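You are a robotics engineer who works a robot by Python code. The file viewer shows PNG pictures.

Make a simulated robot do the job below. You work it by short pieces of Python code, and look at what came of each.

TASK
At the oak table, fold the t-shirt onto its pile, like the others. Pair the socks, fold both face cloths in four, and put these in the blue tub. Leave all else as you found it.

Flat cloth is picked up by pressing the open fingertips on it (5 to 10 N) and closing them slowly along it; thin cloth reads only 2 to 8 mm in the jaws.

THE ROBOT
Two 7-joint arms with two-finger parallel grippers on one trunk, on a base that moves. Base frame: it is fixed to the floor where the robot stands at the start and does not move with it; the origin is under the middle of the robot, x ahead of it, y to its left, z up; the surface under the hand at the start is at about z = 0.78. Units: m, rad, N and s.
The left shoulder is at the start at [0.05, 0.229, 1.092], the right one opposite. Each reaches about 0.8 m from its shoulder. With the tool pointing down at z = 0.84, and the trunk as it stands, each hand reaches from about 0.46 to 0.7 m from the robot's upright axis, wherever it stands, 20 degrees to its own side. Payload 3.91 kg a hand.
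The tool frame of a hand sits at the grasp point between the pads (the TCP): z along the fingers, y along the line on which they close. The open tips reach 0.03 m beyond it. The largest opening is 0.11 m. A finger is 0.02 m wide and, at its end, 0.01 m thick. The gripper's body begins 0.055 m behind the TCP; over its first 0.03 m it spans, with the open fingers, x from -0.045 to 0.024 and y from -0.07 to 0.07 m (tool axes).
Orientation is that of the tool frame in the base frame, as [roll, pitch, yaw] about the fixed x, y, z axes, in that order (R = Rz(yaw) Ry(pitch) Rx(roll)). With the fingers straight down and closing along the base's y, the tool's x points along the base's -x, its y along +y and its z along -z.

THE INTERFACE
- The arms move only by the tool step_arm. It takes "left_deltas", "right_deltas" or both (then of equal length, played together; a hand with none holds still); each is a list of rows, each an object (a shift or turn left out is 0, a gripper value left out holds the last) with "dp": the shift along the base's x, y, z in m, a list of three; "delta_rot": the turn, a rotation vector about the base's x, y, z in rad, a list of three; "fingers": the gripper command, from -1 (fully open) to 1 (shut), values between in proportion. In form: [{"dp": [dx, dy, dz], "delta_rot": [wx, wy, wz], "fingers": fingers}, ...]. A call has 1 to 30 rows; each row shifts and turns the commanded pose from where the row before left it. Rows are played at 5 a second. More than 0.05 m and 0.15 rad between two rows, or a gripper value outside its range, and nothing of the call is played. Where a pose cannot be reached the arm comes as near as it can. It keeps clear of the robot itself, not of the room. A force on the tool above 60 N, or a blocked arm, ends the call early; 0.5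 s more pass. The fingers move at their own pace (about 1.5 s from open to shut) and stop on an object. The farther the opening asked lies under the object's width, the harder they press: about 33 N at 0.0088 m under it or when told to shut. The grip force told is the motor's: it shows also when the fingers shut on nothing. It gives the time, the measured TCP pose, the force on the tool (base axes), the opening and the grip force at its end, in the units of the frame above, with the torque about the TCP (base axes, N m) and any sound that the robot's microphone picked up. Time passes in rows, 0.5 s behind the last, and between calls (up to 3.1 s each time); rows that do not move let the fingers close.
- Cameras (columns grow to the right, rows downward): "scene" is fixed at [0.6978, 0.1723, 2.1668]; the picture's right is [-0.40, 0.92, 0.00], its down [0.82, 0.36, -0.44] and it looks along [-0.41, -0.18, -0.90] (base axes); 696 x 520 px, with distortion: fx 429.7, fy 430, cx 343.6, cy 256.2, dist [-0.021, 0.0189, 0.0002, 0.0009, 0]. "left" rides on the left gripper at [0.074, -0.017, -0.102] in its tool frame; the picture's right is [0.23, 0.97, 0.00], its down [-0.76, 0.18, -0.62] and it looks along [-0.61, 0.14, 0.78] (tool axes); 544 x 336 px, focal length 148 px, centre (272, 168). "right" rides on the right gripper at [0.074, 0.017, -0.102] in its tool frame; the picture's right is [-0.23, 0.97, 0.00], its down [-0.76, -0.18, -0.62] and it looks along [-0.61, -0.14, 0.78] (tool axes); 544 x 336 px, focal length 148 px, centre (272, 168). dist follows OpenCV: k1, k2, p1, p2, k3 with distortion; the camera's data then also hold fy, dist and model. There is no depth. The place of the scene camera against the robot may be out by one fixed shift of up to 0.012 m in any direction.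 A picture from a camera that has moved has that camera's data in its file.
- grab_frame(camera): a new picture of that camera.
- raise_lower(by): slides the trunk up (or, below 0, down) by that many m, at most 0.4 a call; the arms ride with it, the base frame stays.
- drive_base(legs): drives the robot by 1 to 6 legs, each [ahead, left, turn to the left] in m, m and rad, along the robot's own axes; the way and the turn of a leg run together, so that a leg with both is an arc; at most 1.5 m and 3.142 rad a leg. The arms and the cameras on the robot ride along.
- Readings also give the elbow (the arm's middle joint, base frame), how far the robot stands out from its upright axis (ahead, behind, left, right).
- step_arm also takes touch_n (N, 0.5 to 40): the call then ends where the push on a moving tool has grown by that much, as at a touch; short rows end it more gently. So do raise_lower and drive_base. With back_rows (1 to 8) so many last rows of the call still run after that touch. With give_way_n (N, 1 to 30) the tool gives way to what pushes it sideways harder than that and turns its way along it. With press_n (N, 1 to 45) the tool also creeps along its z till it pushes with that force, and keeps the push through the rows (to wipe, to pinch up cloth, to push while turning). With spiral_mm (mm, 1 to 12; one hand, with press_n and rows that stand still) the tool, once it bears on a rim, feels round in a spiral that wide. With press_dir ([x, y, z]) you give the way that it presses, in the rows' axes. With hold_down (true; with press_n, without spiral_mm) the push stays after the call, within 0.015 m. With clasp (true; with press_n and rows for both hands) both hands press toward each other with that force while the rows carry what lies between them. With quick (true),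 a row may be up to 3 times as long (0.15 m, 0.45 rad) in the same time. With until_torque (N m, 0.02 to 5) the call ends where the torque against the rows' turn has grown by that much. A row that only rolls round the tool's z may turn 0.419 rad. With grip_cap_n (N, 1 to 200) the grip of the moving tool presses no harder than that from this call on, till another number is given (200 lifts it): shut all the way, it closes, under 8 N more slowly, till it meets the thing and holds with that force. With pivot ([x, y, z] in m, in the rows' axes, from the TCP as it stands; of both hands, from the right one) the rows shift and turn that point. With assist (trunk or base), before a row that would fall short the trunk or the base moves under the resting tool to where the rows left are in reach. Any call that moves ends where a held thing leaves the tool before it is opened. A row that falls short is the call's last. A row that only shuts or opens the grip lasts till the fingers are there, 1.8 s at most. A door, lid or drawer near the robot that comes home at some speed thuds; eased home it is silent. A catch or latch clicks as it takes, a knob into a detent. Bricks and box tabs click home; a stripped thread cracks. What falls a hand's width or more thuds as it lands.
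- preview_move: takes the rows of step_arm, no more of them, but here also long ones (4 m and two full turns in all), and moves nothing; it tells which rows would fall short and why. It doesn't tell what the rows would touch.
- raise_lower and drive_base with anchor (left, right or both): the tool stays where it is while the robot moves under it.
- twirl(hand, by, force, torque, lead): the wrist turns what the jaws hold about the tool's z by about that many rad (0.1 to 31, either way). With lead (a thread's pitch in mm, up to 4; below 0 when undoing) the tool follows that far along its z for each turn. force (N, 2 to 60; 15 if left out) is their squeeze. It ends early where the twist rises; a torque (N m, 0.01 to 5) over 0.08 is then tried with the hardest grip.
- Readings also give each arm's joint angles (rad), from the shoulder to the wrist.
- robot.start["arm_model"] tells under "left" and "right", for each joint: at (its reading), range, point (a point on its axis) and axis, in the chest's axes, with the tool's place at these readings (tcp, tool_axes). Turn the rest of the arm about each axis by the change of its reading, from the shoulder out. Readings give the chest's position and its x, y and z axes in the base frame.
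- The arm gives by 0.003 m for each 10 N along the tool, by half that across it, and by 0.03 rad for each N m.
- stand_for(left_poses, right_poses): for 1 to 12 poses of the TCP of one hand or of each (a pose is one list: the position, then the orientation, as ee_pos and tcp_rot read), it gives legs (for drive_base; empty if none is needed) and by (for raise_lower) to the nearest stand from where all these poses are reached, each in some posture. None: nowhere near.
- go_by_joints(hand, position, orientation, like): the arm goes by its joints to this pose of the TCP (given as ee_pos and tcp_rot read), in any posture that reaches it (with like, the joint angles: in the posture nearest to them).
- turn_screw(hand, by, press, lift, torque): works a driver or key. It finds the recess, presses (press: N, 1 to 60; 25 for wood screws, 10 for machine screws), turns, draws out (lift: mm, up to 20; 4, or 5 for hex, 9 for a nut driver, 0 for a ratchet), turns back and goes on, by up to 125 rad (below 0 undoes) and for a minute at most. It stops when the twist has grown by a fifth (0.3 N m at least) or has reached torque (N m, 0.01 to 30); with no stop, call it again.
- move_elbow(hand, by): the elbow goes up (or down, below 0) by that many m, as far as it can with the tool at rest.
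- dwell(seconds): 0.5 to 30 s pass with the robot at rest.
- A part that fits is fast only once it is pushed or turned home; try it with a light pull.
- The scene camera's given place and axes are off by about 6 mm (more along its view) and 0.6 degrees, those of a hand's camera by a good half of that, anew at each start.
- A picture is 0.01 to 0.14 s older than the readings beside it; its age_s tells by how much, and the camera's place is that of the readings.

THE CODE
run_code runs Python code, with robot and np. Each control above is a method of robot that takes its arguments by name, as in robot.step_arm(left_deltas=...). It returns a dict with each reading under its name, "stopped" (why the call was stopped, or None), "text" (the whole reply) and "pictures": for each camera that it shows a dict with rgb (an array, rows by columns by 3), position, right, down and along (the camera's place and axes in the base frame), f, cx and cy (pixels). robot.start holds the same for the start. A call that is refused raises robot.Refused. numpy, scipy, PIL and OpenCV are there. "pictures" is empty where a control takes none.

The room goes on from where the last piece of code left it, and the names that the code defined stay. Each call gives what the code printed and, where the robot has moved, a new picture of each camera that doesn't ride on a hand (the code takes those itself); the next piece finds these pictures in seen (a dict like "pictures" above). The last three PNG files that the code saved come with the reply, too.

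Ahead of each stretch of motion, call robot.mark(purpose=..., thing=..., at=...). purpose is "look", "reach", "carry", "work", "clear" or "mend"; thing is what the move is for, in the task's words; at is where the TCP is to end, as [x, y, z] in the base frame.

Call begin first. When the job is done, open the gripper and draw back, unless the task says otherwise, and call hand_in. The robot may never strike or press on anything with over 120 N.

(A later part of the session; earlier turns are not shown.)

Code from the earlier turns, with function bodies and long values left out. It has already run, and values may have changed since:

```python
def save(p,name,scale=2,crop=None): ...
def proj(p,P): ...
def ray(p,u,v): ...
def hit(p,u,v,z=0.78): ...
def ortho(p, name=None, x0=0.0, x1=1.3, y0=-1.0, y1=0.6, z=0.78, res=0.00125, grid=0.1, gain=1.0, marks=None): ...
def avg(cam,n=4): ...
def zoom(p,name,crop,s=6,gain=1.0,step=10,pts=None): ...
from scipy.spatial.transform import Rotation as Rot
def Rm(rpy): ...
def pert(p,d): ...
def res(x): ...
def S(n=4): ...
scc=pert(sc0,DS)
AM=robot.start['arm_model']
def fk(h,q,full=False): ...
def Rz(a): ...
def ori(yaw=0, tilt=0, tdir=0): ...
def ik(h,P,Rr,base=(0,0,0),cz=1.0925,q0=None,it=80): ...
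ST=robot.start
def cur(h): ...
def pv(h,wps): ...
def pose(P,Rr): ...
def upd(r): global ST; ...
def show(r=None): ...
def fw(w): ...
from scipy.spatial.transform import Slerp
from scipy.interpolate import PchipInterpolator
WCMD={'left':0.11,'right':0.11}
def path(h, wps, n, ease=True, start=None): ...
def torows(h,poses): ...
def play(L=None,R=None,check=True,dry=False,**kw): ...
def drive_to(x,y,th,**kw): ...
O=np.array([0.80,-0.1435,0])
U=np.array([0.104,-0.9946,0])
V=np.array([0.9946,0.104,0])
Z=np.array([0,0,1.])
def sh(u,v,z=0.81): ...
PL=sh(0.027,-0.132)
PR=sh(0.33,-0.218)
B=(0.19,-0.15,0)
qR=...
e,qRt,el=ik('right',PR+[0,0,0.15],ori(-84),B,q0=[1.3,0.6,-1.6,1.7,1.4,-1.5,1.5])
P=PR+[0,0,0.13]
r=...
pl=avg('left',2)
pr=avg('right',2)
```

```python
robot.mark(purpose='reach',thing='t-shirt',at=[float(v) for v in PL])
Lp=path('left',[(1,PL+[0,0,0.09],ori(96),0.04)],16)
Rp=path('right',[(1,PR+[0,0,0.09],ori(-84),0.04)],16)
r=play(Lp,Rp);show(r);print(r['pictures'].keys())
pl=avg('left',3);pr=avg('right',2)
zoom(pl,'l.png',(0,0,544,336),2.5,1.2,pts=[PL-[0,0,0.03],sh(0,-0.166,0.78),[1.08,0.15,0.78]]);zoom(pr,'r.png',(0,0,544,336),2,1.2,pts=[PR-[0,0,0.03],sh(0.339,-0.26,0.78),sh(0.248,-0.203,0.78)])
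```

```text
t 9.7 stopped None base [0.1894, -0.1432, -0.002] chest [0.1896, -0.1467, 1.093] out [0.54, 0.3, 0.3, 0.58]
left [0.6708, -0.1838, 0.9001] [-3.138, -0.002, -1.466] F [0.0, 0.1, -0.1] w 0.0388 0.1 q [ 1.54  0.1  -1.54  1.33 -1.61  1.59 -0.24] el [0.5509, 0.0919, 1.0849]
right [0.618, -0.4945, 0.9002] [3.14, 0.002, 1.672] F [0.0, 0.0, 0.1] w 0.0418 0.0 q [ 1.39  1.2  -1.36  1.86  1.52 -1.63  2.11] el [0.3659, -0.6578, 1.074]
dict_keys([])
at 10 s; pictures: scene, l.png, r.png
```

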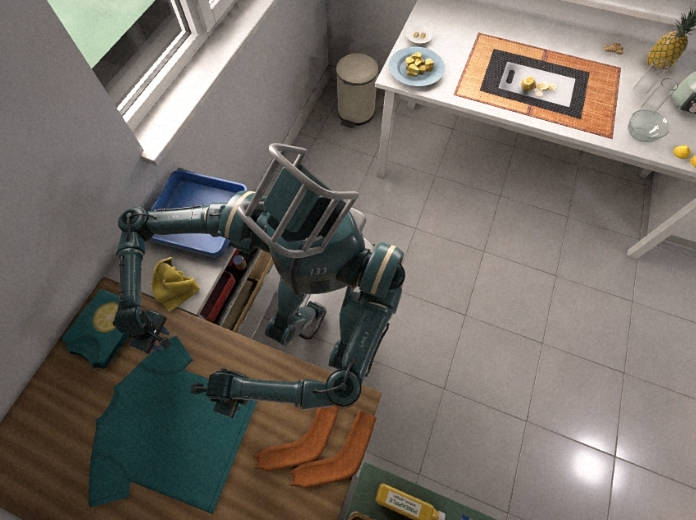

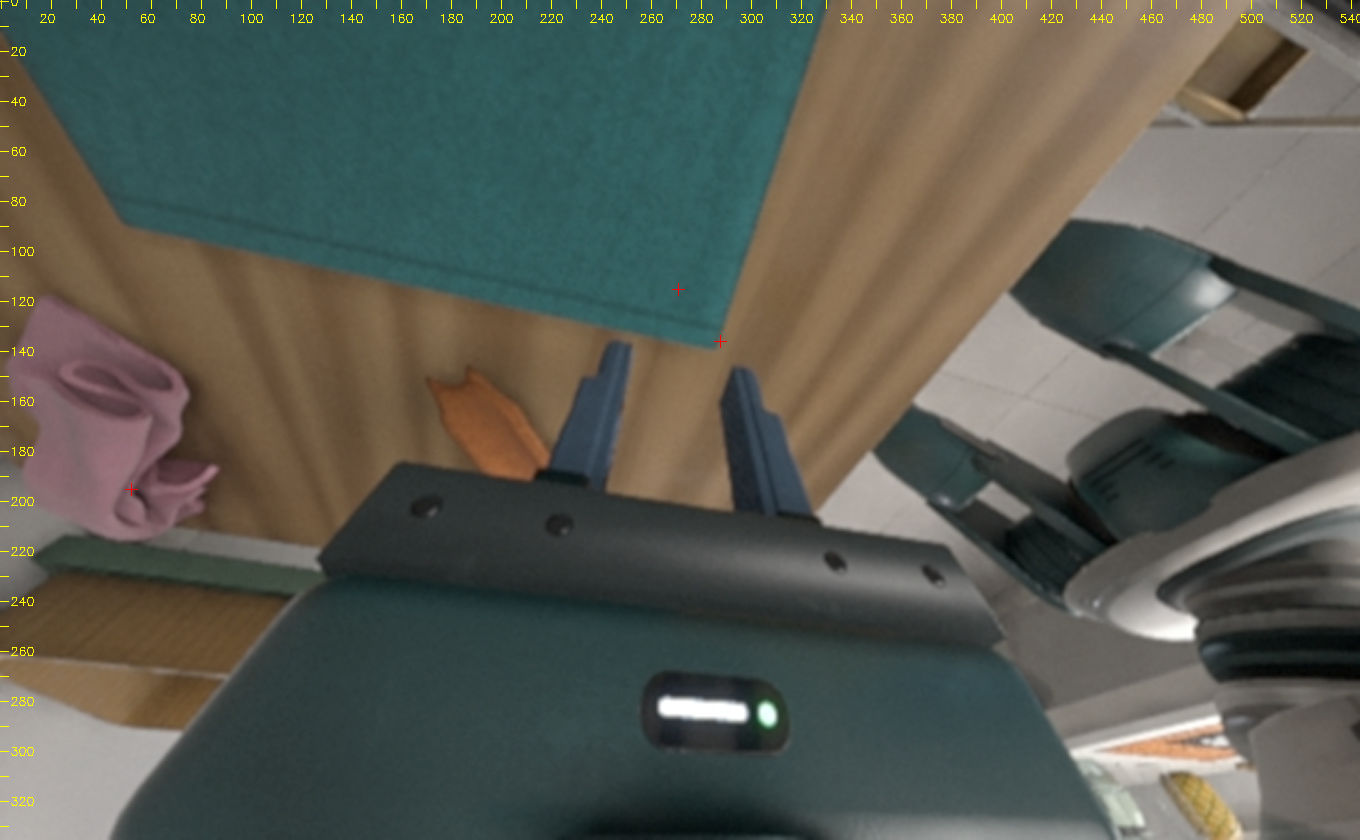

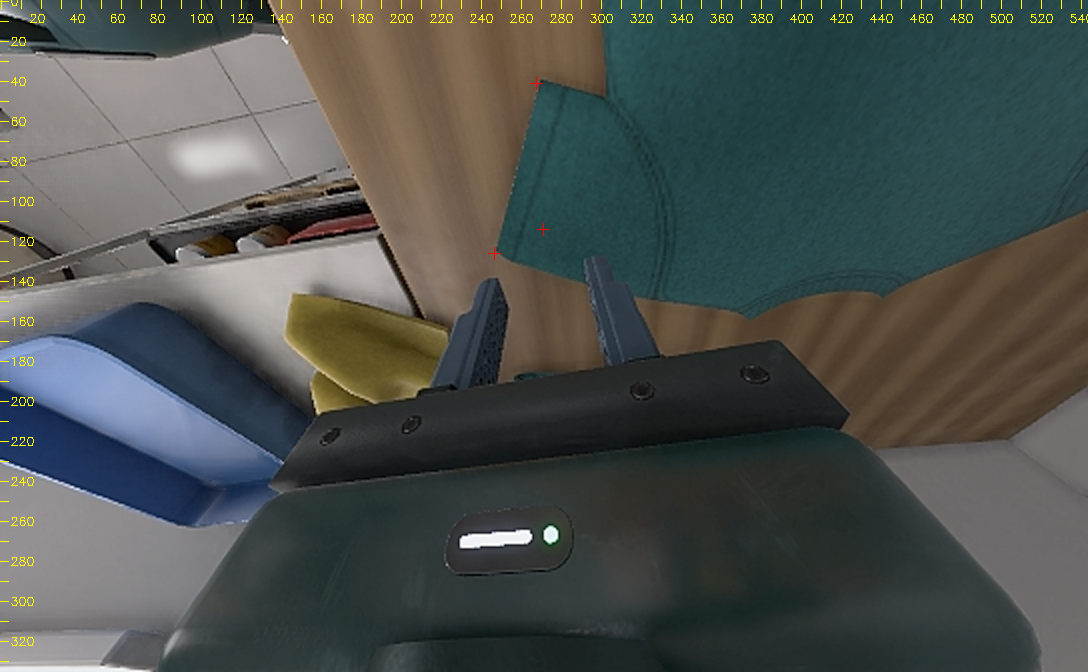

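```python
PINK0=pl
ortho(pl,'o.png',x0=0.6,x1=1.3,y0=-0.4,y1=0.35,z=0.79,res=0.0008,gain=1.3)
print(hit(pl,286,139.5),sh(0,-0.166,0.78),hit(pl,50,88.5),sh(0,0.166,0.78))
Lp=path('left',[(1,PL+[0.001,0.002,0.009],ori(96),None)],5)
Rp=path('right',[(1,PR+[0,0,0.009],ori(-84),None)],5)
r=play(Lp,Rp);show(r)
still=lambda n:[{'dp':[0,0,0]} for _ in range(n)]
r=upd(robot.step_arm(left_deltas=still(5),right_deltas=still(5),press_n=7));show(r);print(r['text'][:600])
pl=avg('left',2);pr=avg('right',2)
zoom(pl,'l.png',(170,60,370,220),5,1.3);zoom(pr,'r.png',(170,60,370,220),5,1.3)
```

```text
[ 0.63483645 -0.154259    0.78      ] [ 0.6348964 -0.160764   0.78     ] [ 0.96449309 -0.11925357  0.78      ] [ 0.9651036 -0.126236   0.78     ]
t 11.1 stopped None base [0.1894, -0.1432, -0.002] chest [0.1896, -0.1467, 1.093] out [0.54, 0.3, 0.3, 0.57]
left [0.6733, -0.1821, 0.8187] [3.138, -0.002, -1.468] F [-0.1, 0.1, 0.2] w 0.0388 0.0 q [ 1.42  0.09 -1.62  1.27 -1.7   1.46 -0.27] el [0.5471, 0.089, 1.0439]
right [0.6179, -0.4948, 0.8184] [-3.14, -0.005, 1.674] F [0.2, -0.3, 0.3] w 0.0418 0.0 q [ 1.23  1.18 -1.42  1.82  1.41 -1.44  2.1 ] el [0.3669, -0.655, 1.0501]
t 12.3 stopped None base [0.1894, -0.1432, -0.002] chest [0.1886, -0.1464, 1.0932] out [0.54, 0.3, 0.3, 0.57]
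left [0.6732, -0.1821, 0.8128] [3.142, -0.005, -1.466] F [-0.8, 1.3, 8.3] w 0.0388 0.0 q [ 1.4   0.09 -1.63  1.26 -1.7   1.45 -0.27] el [0.5458, 0.088, 1.0409]
right [0.6172, -0.4948, 0.8129] [3.141, -0.003, 1.672] F [0.1, -0.9, 7.2] w 0.0398 0.0 q [ 1.22  1.18 -1.42  1.81  1.4  -1.43  2.1 ] el [0.367, -0.655, 1.0479]
time_s: 12.3
left_ee_pos: [0.6732, -0.1821, 0.8128]
left_tcp_rot: [3.142, -0.005, -1.466]
left_contact_force: [-0.8, 1.3, 8.3]
left_mean force: [-0.26, 0.52, 3.19]
left_moment: [0.04, -0.08, 0.02]
left_grip_width: 0.0388
left_finger_force: 0.0
left_joint angles: [1.405, 0.087, -1.632, 1.265, -1.705, 1.447, -0.271]
left_elbow: [0.5458, 0.088, 1.0409]
right_ee_pos: [0.6172, -0.4948, 0.8129]
right_tcp_rot: [3.141, -0.003, 1.672]
right_contact_force: [0.1, -0.9, 7.2]
right_mean force: [0.13, -0.5, 3.18]
right_moment: [0.03, 0.0, 0.01]
right_grip_width: 0.0398
right_finger_force: 0.0
right_joint an
at 12 s; pictures: scene, o.png, l.png, r.png
```

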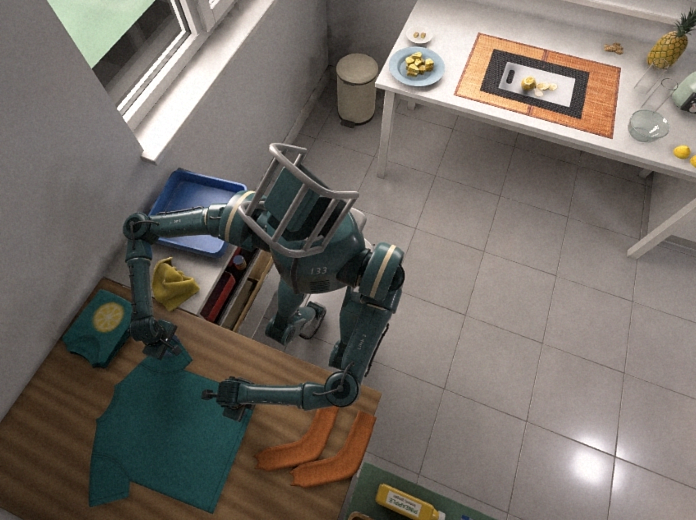

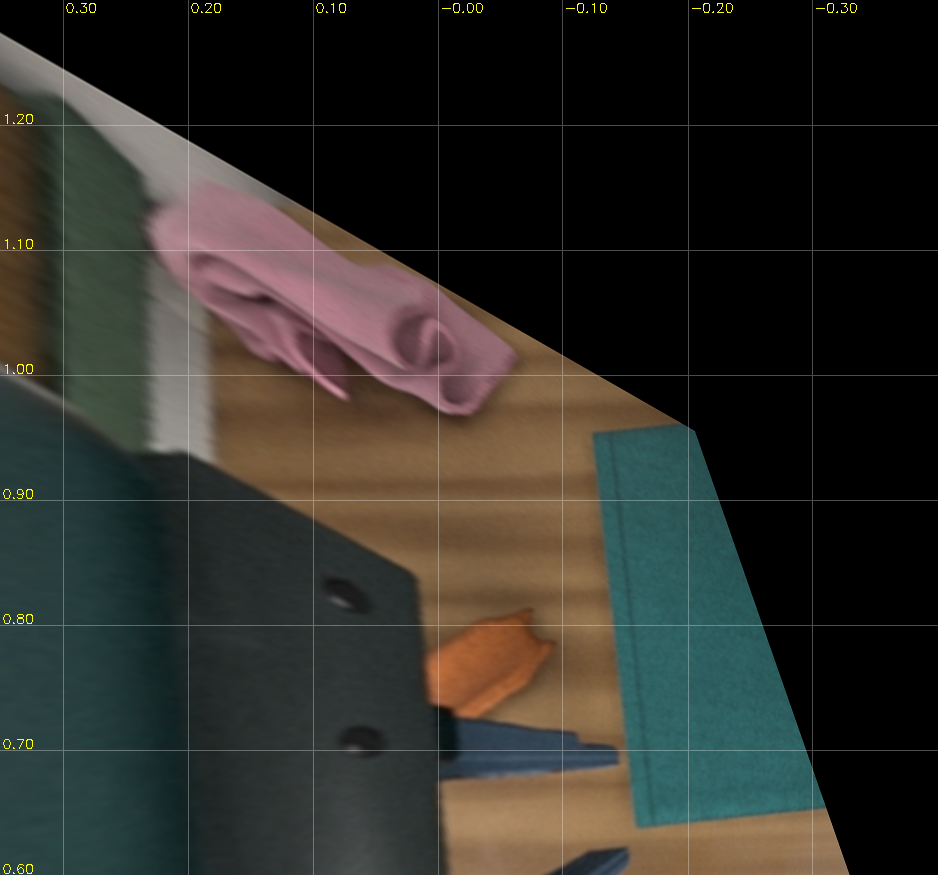

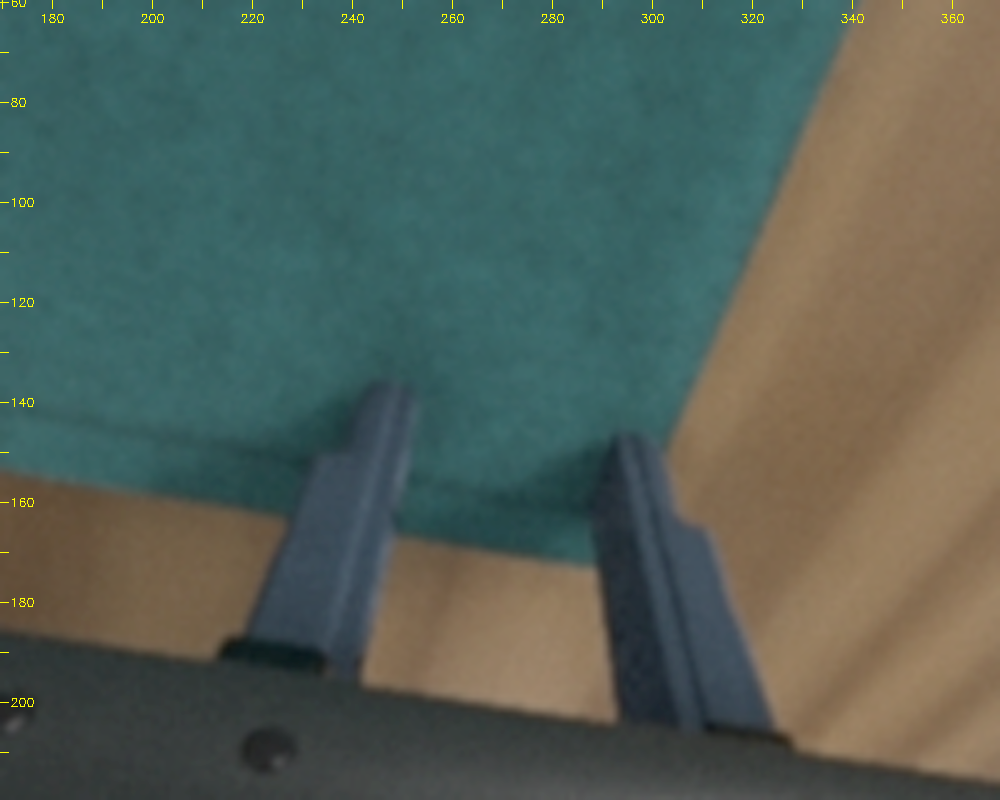

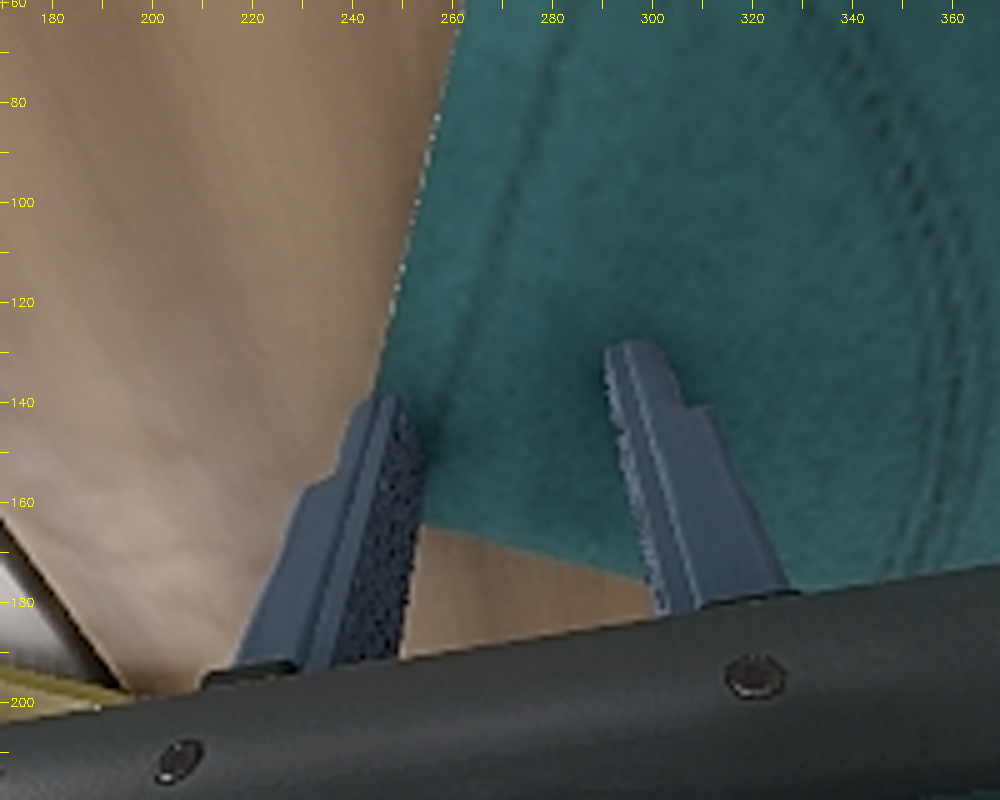

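```python
robot.mark(purpose='work',thing='t-shirt',at=ST['left_ee_pos'])
def closing(w0,n=None,pre=0):
    n=n or max(4,int(round(w0/0.0065)))
    ws=np.linspace(w0,0,n+1)[1:]
    return still(pre)+[{'dp':[0,0,0],'fingers':fw(w)} for w in ws]+still(1)
r=upd(robot.step_arm(left_deltas=closing(0.04),right_deltas=closing(0.04),press_n=7));WCMD.update(left=0,right=0);show(r)
def hands(crop=(130,40,410,240),s=4,g=1.4):
    global pl,pr
    pl=avg('left',2);pr=avg('right',2)
    zoom(pl,'l.png',crop,s,g);zoom(pr,'r.png',crop,s,g)
hands()
```

```text
t 15.1 stopped None base [0.1894, -0.1432, -0.002] chest [0.1889, -0.1465, 1.093] out [0.54, 0.3, 0.3, 0.57]
left [0.6736, -0.1829, 0.8128] [3.138, -0.002, -1.464] F [0.3, -0.6, 7.4] w 0.0036 33.1 q [ 1.4   0.08 -1.63  1.26 -1.7   1.45 -0.27] el [0.5459, 0.0871, 1.0411]
right [0.6172, -0.4941, 0.8132] [3.14, -0.002, 1.67] F [0.6, -0.3, 6.3] w 0.0032 32.4 q [ 1.22  1.18 -1.42  1.82  1.4  -1.43  2.11] el [0.3681, -0.6551, 1.0479]
at 15 s; pictures: scene, l.png, r.png
```

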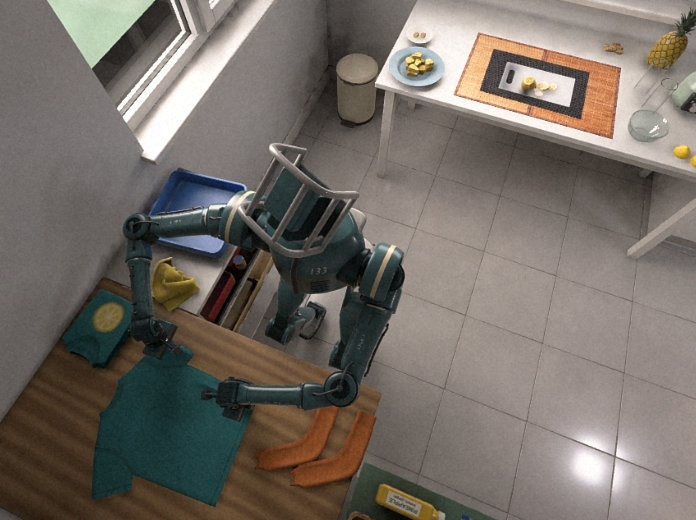

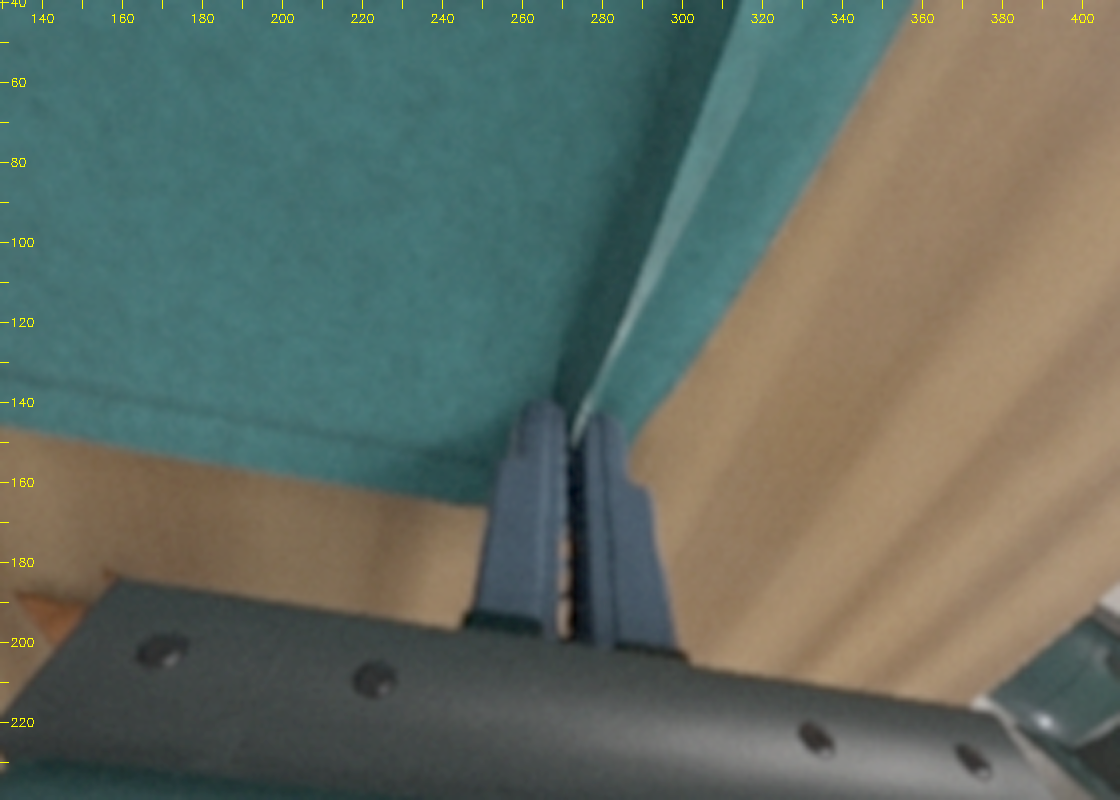

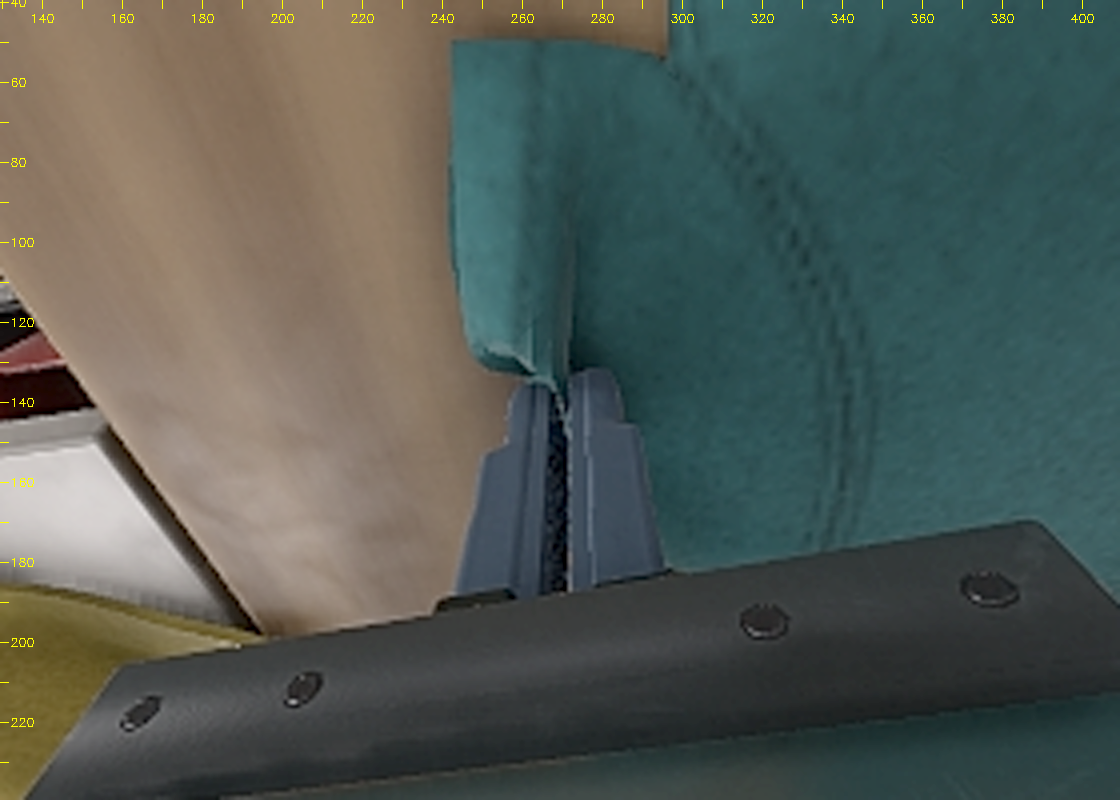

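```python
O=np.array([0.655,-0.15,0]);a=np.radians(2);U=np.array([np.sin(a),-np.cos(a),0]);V=np.array([np.cos(a),np.sin(a),0])
pL,_=cur('left');pR,_=cur('right');print(np.linalg.norm(pL-pR))
gL=sh(0.025,-0.112,0.826);gR=sh(0.334,-0.200,0.826);print(gL,gR,np.linalg.norm(gL-gR))
robot.mark(purpose='work',thing='t-shirt',at=[float(v) for v in gL])
Lp=path('left',[(0.18,pL+[-0.006,0,0.013],None,None),(1,gL,ori(92),None)],12)
Rp=path('right',[(0.18,pR+[-0.006,0,0.013],None,None),(1,gR,ori(-88),None)],12)
r=play(Lp,Rp);show(r)
hands((0,0,544,260),2.4)
def top(name='o.png',x0=0.4,x1=1.1,y0=-0.9,y1=0.25,z=0.78,res=0.0009,marks=None,gain=1.6):
    global sp
    sp=S(4);ortho(sp,name,x0=x0,x1=x1,y0=y0,y1=y1,z=z,res=res,gain=gain,marks=marks,grid=0.05)
top(marks=[sh(0,0.166),sh(0.339,0.26),sh(0.448,0.054),sh(0.448,-0.054)])
```

```text
0.3162697582760641
[ 0.54394071 -0.17889351  0.826     ] [ 0.46677827 -0.49077644  0.826     ] 0.32128647652834696
t 18.0 stopped None base [0.1894, -0.1432, -0.002] chest [0.1896, -0.1468, 1.0928] out [0.41, 0.3, 0.32, 0.6]
left [0.5429, -0.178, 0.8225] [3.138, 0.002, -1.532] F [-0.1, -0.3, -0.1] w 0.0036 32.7 q [ 1.4   0.19 -1.66  1.81 -1.76  1.49  0.1 ] el [0.544, 0.1209, 1.04]
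right [0.4664, -0.4909, 0.8221] [-3.131, -0.002, 1.609] F [0.8, 0.2, 0.0] w 0.0032 32.9 q [ 1.09  1.58 -1.43  2.36  1.34 -1.34  2.33] el [0.252, -0.6859, 1.088]
at 18 s; pictures: scene, l.png, r.png, o.png
```

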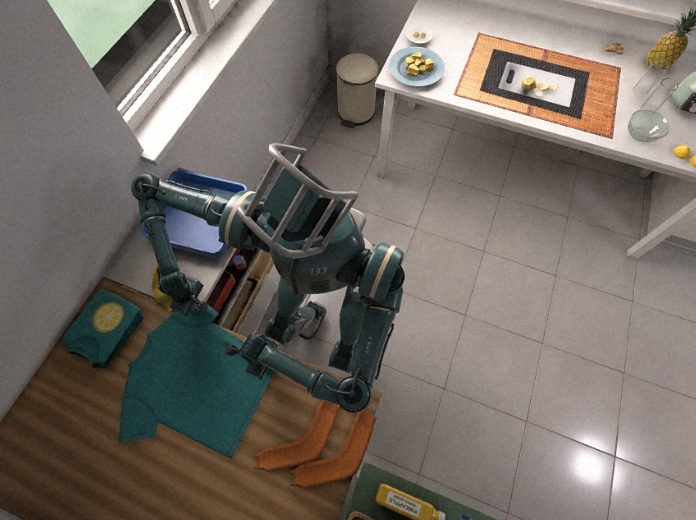

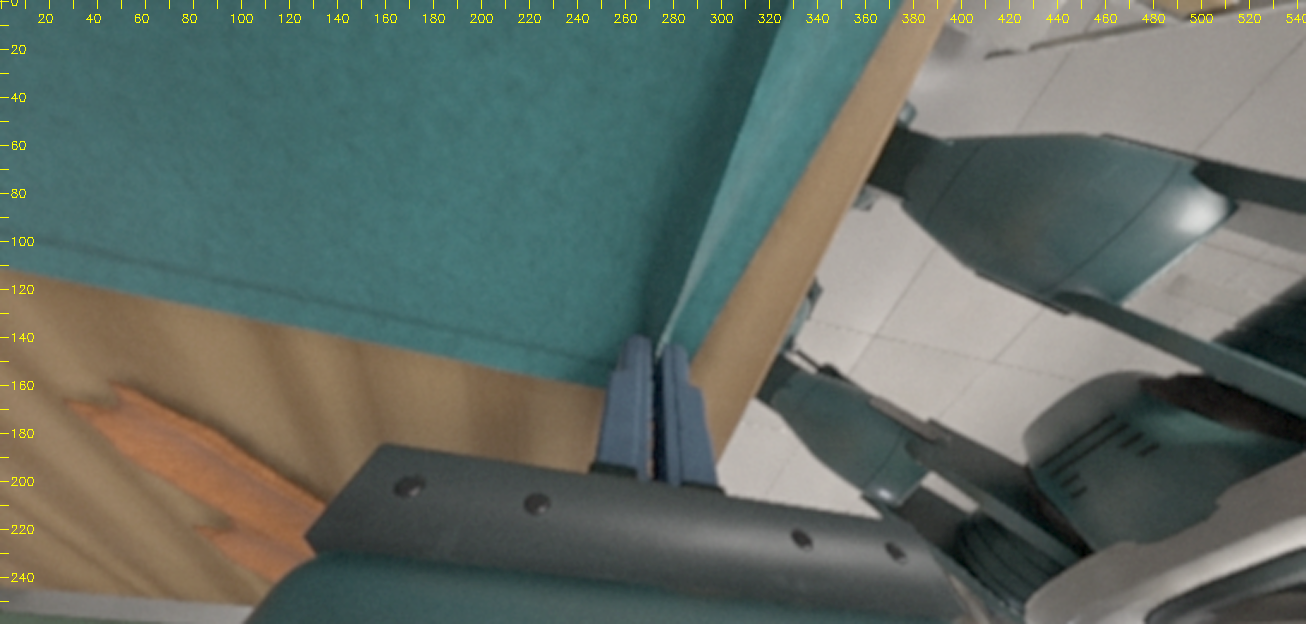

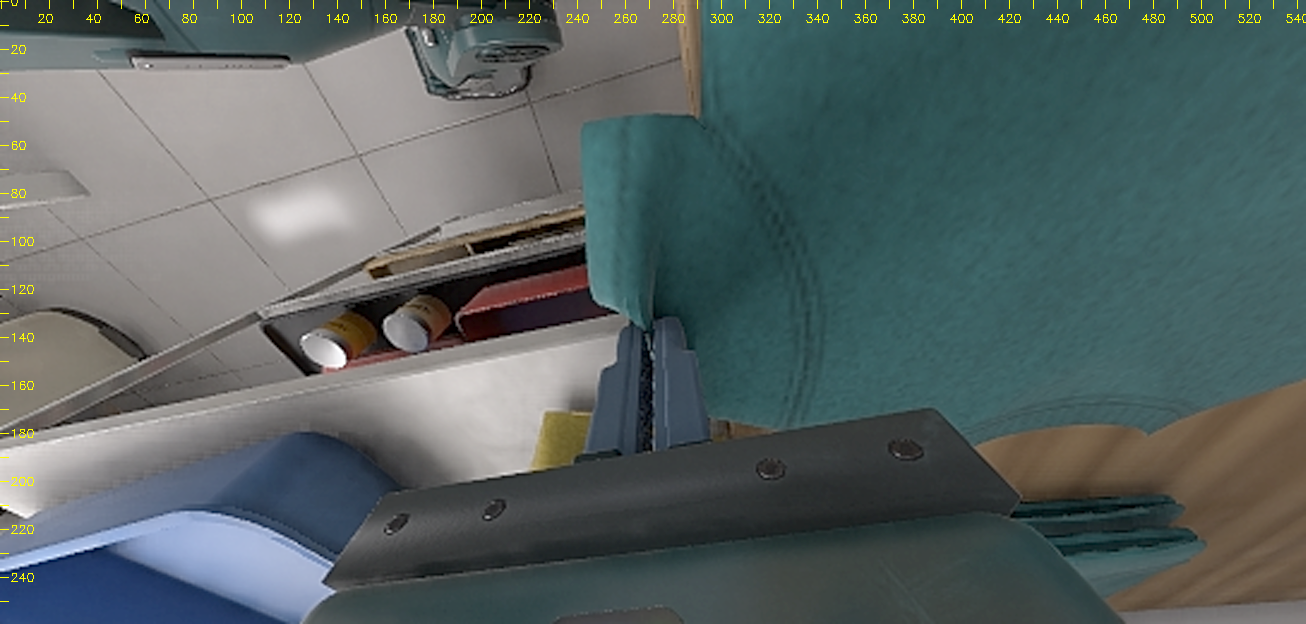

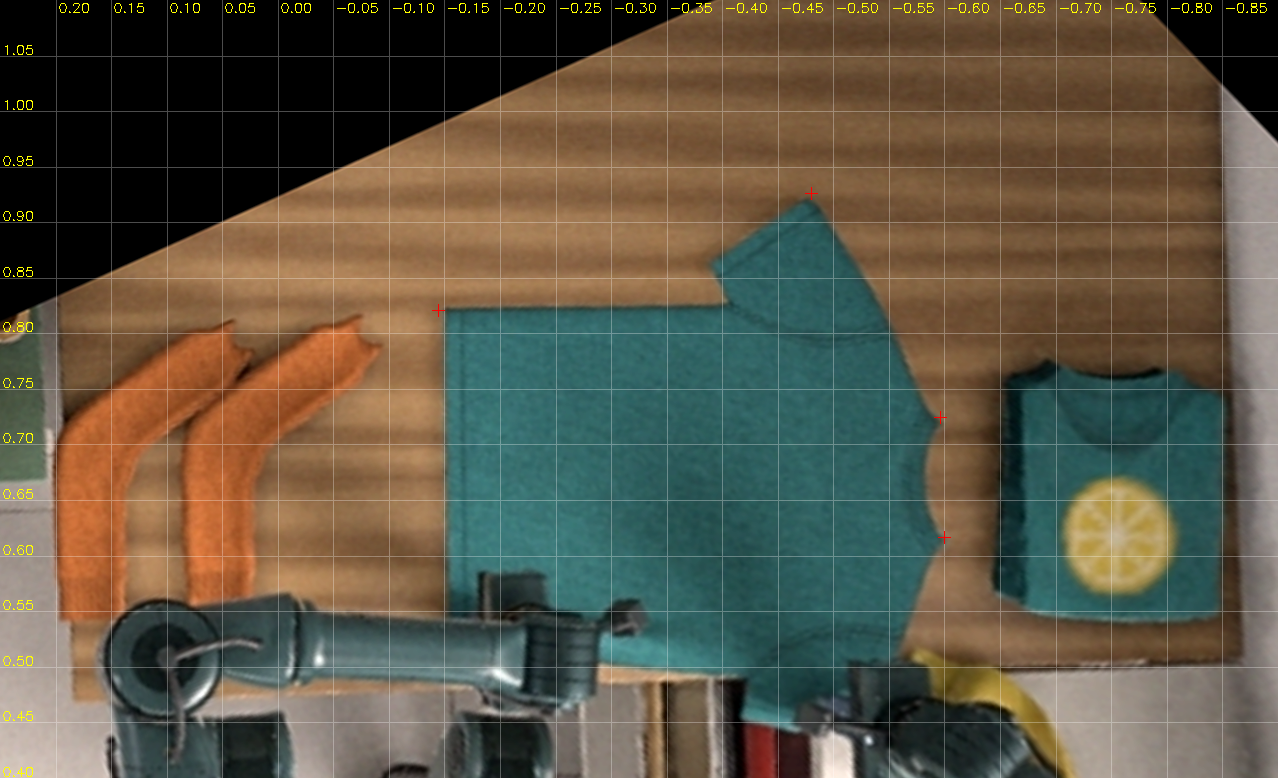

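```python
def frame(o,deg):
    global O,U,V
    O=np.array([o[0],o[1],0]);a=np.radians(deg);U=np.array([np.sin(a),-np.cos(a),0]);V=np.array([np.cos(a),np.sin(a),0])
frame((0.657,-0.153),1.1)
ZT=0.7815
def tip(h): p,r=cur(h);return p+0.03*r[:,2]
def tp(t,P,Rr,w=None): return (t,np.array(P)-0.03*Rr[:,2],Rr,w)
def uv(P): d=np.array(P)-O;return round(d@U,4),round(d@V,4),round(P[2],4)
print(uv(tip('left')),uv(tip('right')))
uL=uv(tip('left'))[0];uR=uv(tip('right'))[0]-0.003
Lp=path('left',[tp(0.25,sh(uL,-0.110,ZT+0.022),ori(91,5,181)),tp(0.5,sh(uL,-0.094,ZT+0.031),ori(91,14,181)),tp(0.75,sh(uL,-0.074,ZT+0.028),ori(91,24,181)),tp(1,sh(uL,-0.058,ZT+0.016),ori(91,32,181))],16)
Rp=path('right',[tp(0.25,sh(uR,-0.158,ZT+0.062),ori(-89,5,181)),tp(0.5,sh(uR,-0.092,ZT+0.088),ori(-89,14,181)),tp(0.75,sh(uR,-0.028,ZT+0.062),ori(-89,24,181)),tp(1,sh(uR,0.020,ZT+0.018),ori(-89,32,181))],16)
robot.mark(purpose='work',thing='t-shirt',at=[float(v) for v in Rp[-1][0]])
r=play(Lp,Rp);show(r)
hands((0,0,544,260),2.4)
top(marks=[sh(0,0.166),sh(0,-0.087),sh(0.2,-0.087),sh(0.43,-0.087)])
```

```text
(np.float64(0.0227), np.float64(-0.1147), np.float64(0.7925)) (np.float64(0.3341), np.float64(-0.1974), np.float64(0.7921))
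t 21.9 stopped None base [0.1895, -0.1432, -0.002] chest [0.1895, -0.1464, 1.0921] out [0.66, 0.3, 0.3, 0.43]
left [0.6161, -0.1769, 0.8229] [2.583, 0.0, -1.559] F [-0.5, -0.7, -0.1] w 0.0036 32.8 q [ 1.33  0.02 -1.54  1.02 -1.31  1.76 -0.53] el [0.5419, 0.066, 1.0191]
right [0.699, -0.4837, 0.8256] [-2.588, 0.003, 1.593] F [-0.7, 0.4, -0.2] w 0.0032 33.7 q [ 1.4   0.56 -1.6   0.78  1.66 -1.92  1.78] el [0.5068, -0.5248, 1.0439]
at 22 s; pictures: scene, l.png, r.png, o.png
```

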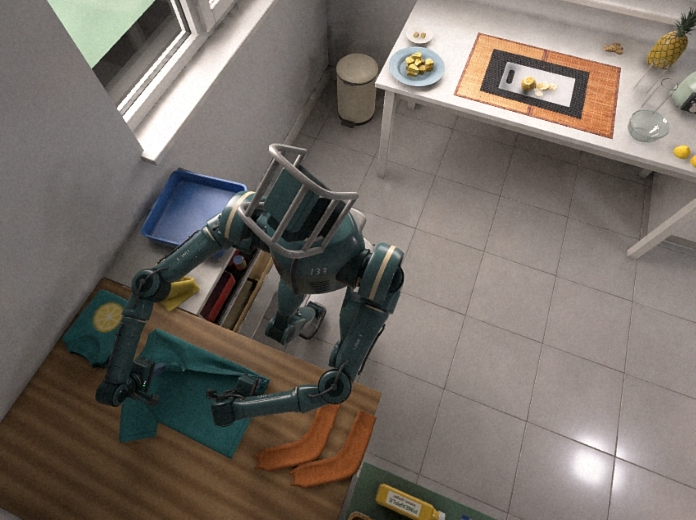

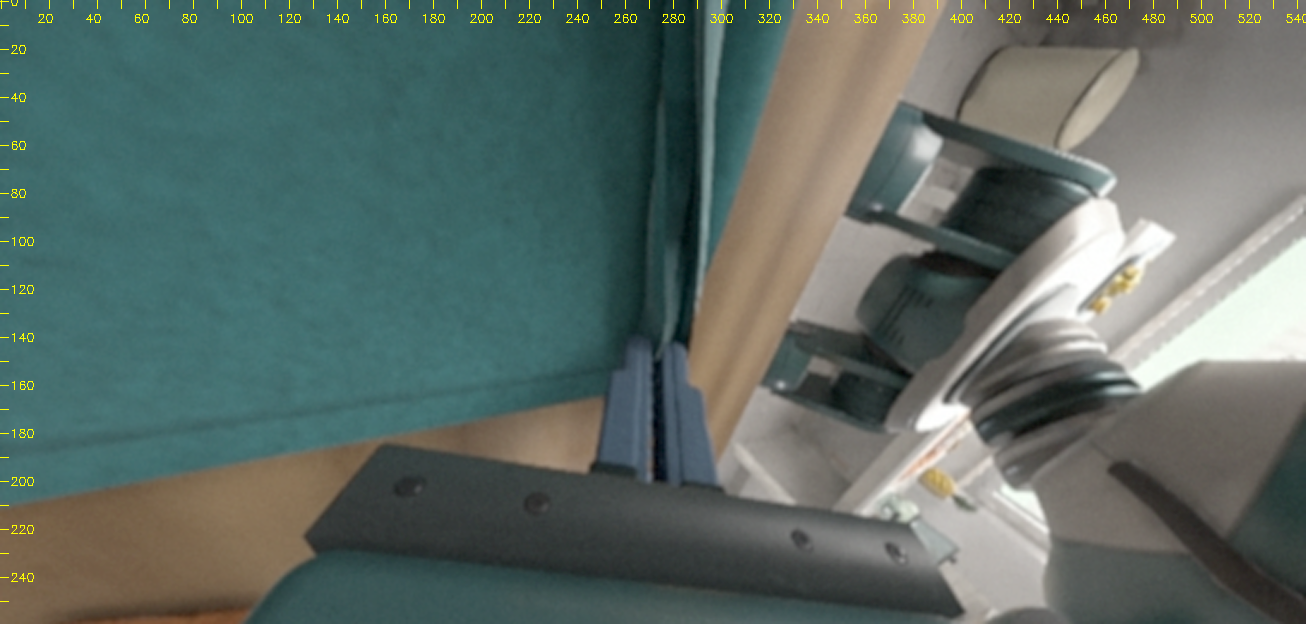

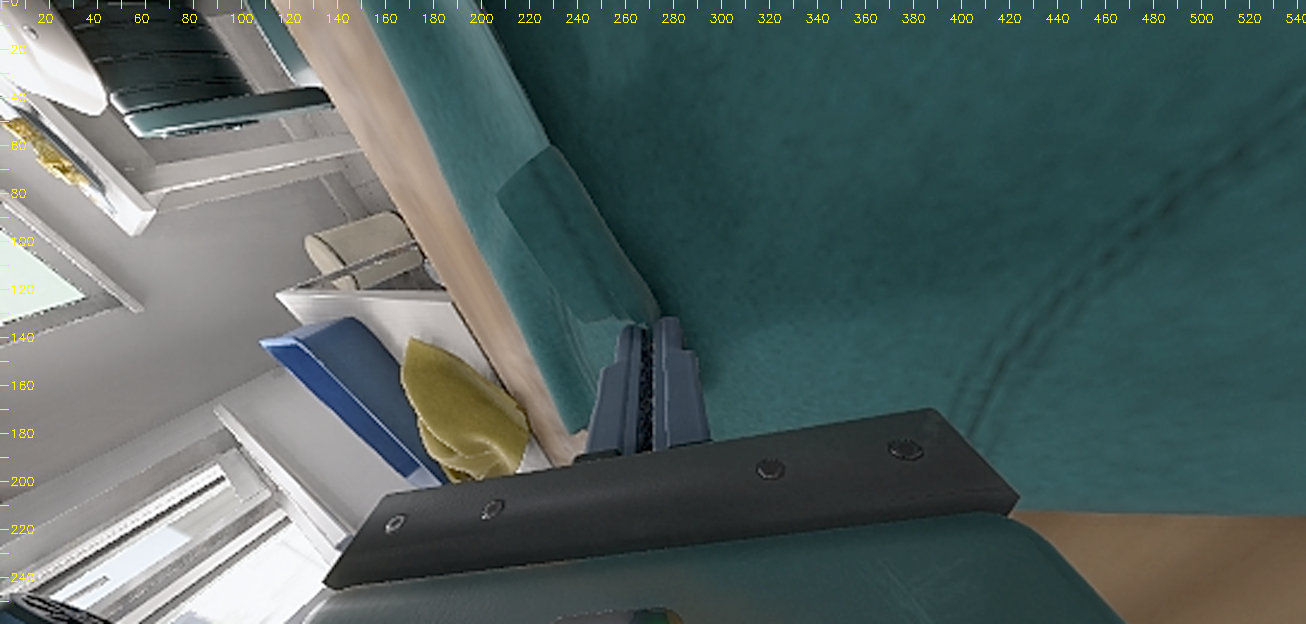

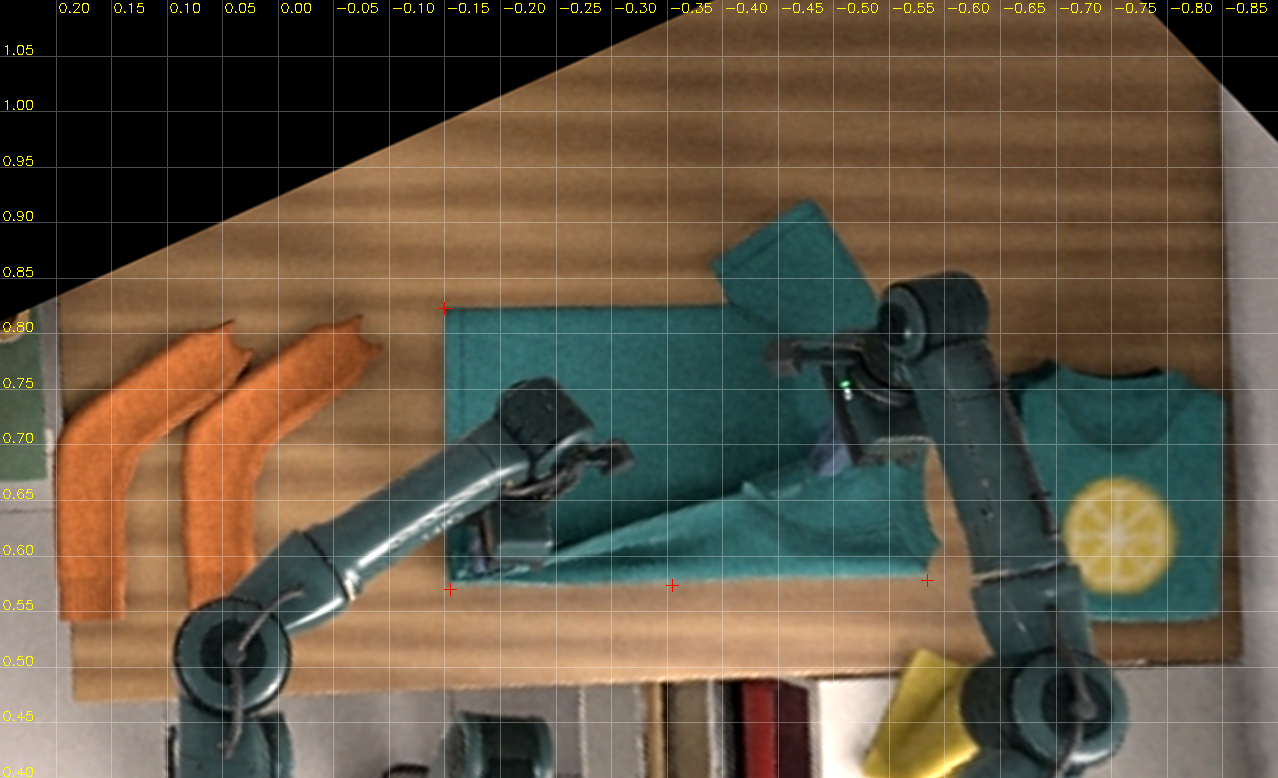

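```python
robot.mark(purpose='clear',thing='t-shirt',at=ST['left_ee_pos'])
pL,rL=cur('left');pR,rR=cur('right')
Lp=path('left',[(1,pL+[0.008,0,0.007],None,0.034)],5,ease=False)
Rp=path('right',[(1,pR+[0.008,0,0.007],None,0.034)],5,ease=False)
r=play(Lp,Rp);show(r)
hands((100,0,400,220),4)
top(marks=[sh(0,0.166),sh(0,-0.087),sh(0.2,-0.087),sh(0.43,-0.087)])
```

```text
t 23.4 stopped None base [0.1894, -0.1432, -0.002] chest [0.1894, -0.1465, 1.0921] out [0.67, 0.3, 0.3, 0.42]
left [0.6234, -0.177, 0.8299] [2.583, 0.0, -1.56] F [-0.9, -0.3, -0.1] w 0.0337 0.1 q [ 1.35  0.   -1.53  0.98 -1.31  1.78 -0.55] el [0.543, 0.062, 1.0241]
right [0.7075, -0.484, 0.8325] [-2.59, 0.0, 1.593] F [-0.4, 0.1, -0.4] w 0.0345 0.1 q [ 1.41  0.52 -1.59  0.7   1.65 -1.94  1.74] el [0.513, -0.5139, 1.0461]
at 24 s; pictures: scene, l.png, r.png, o.png
```

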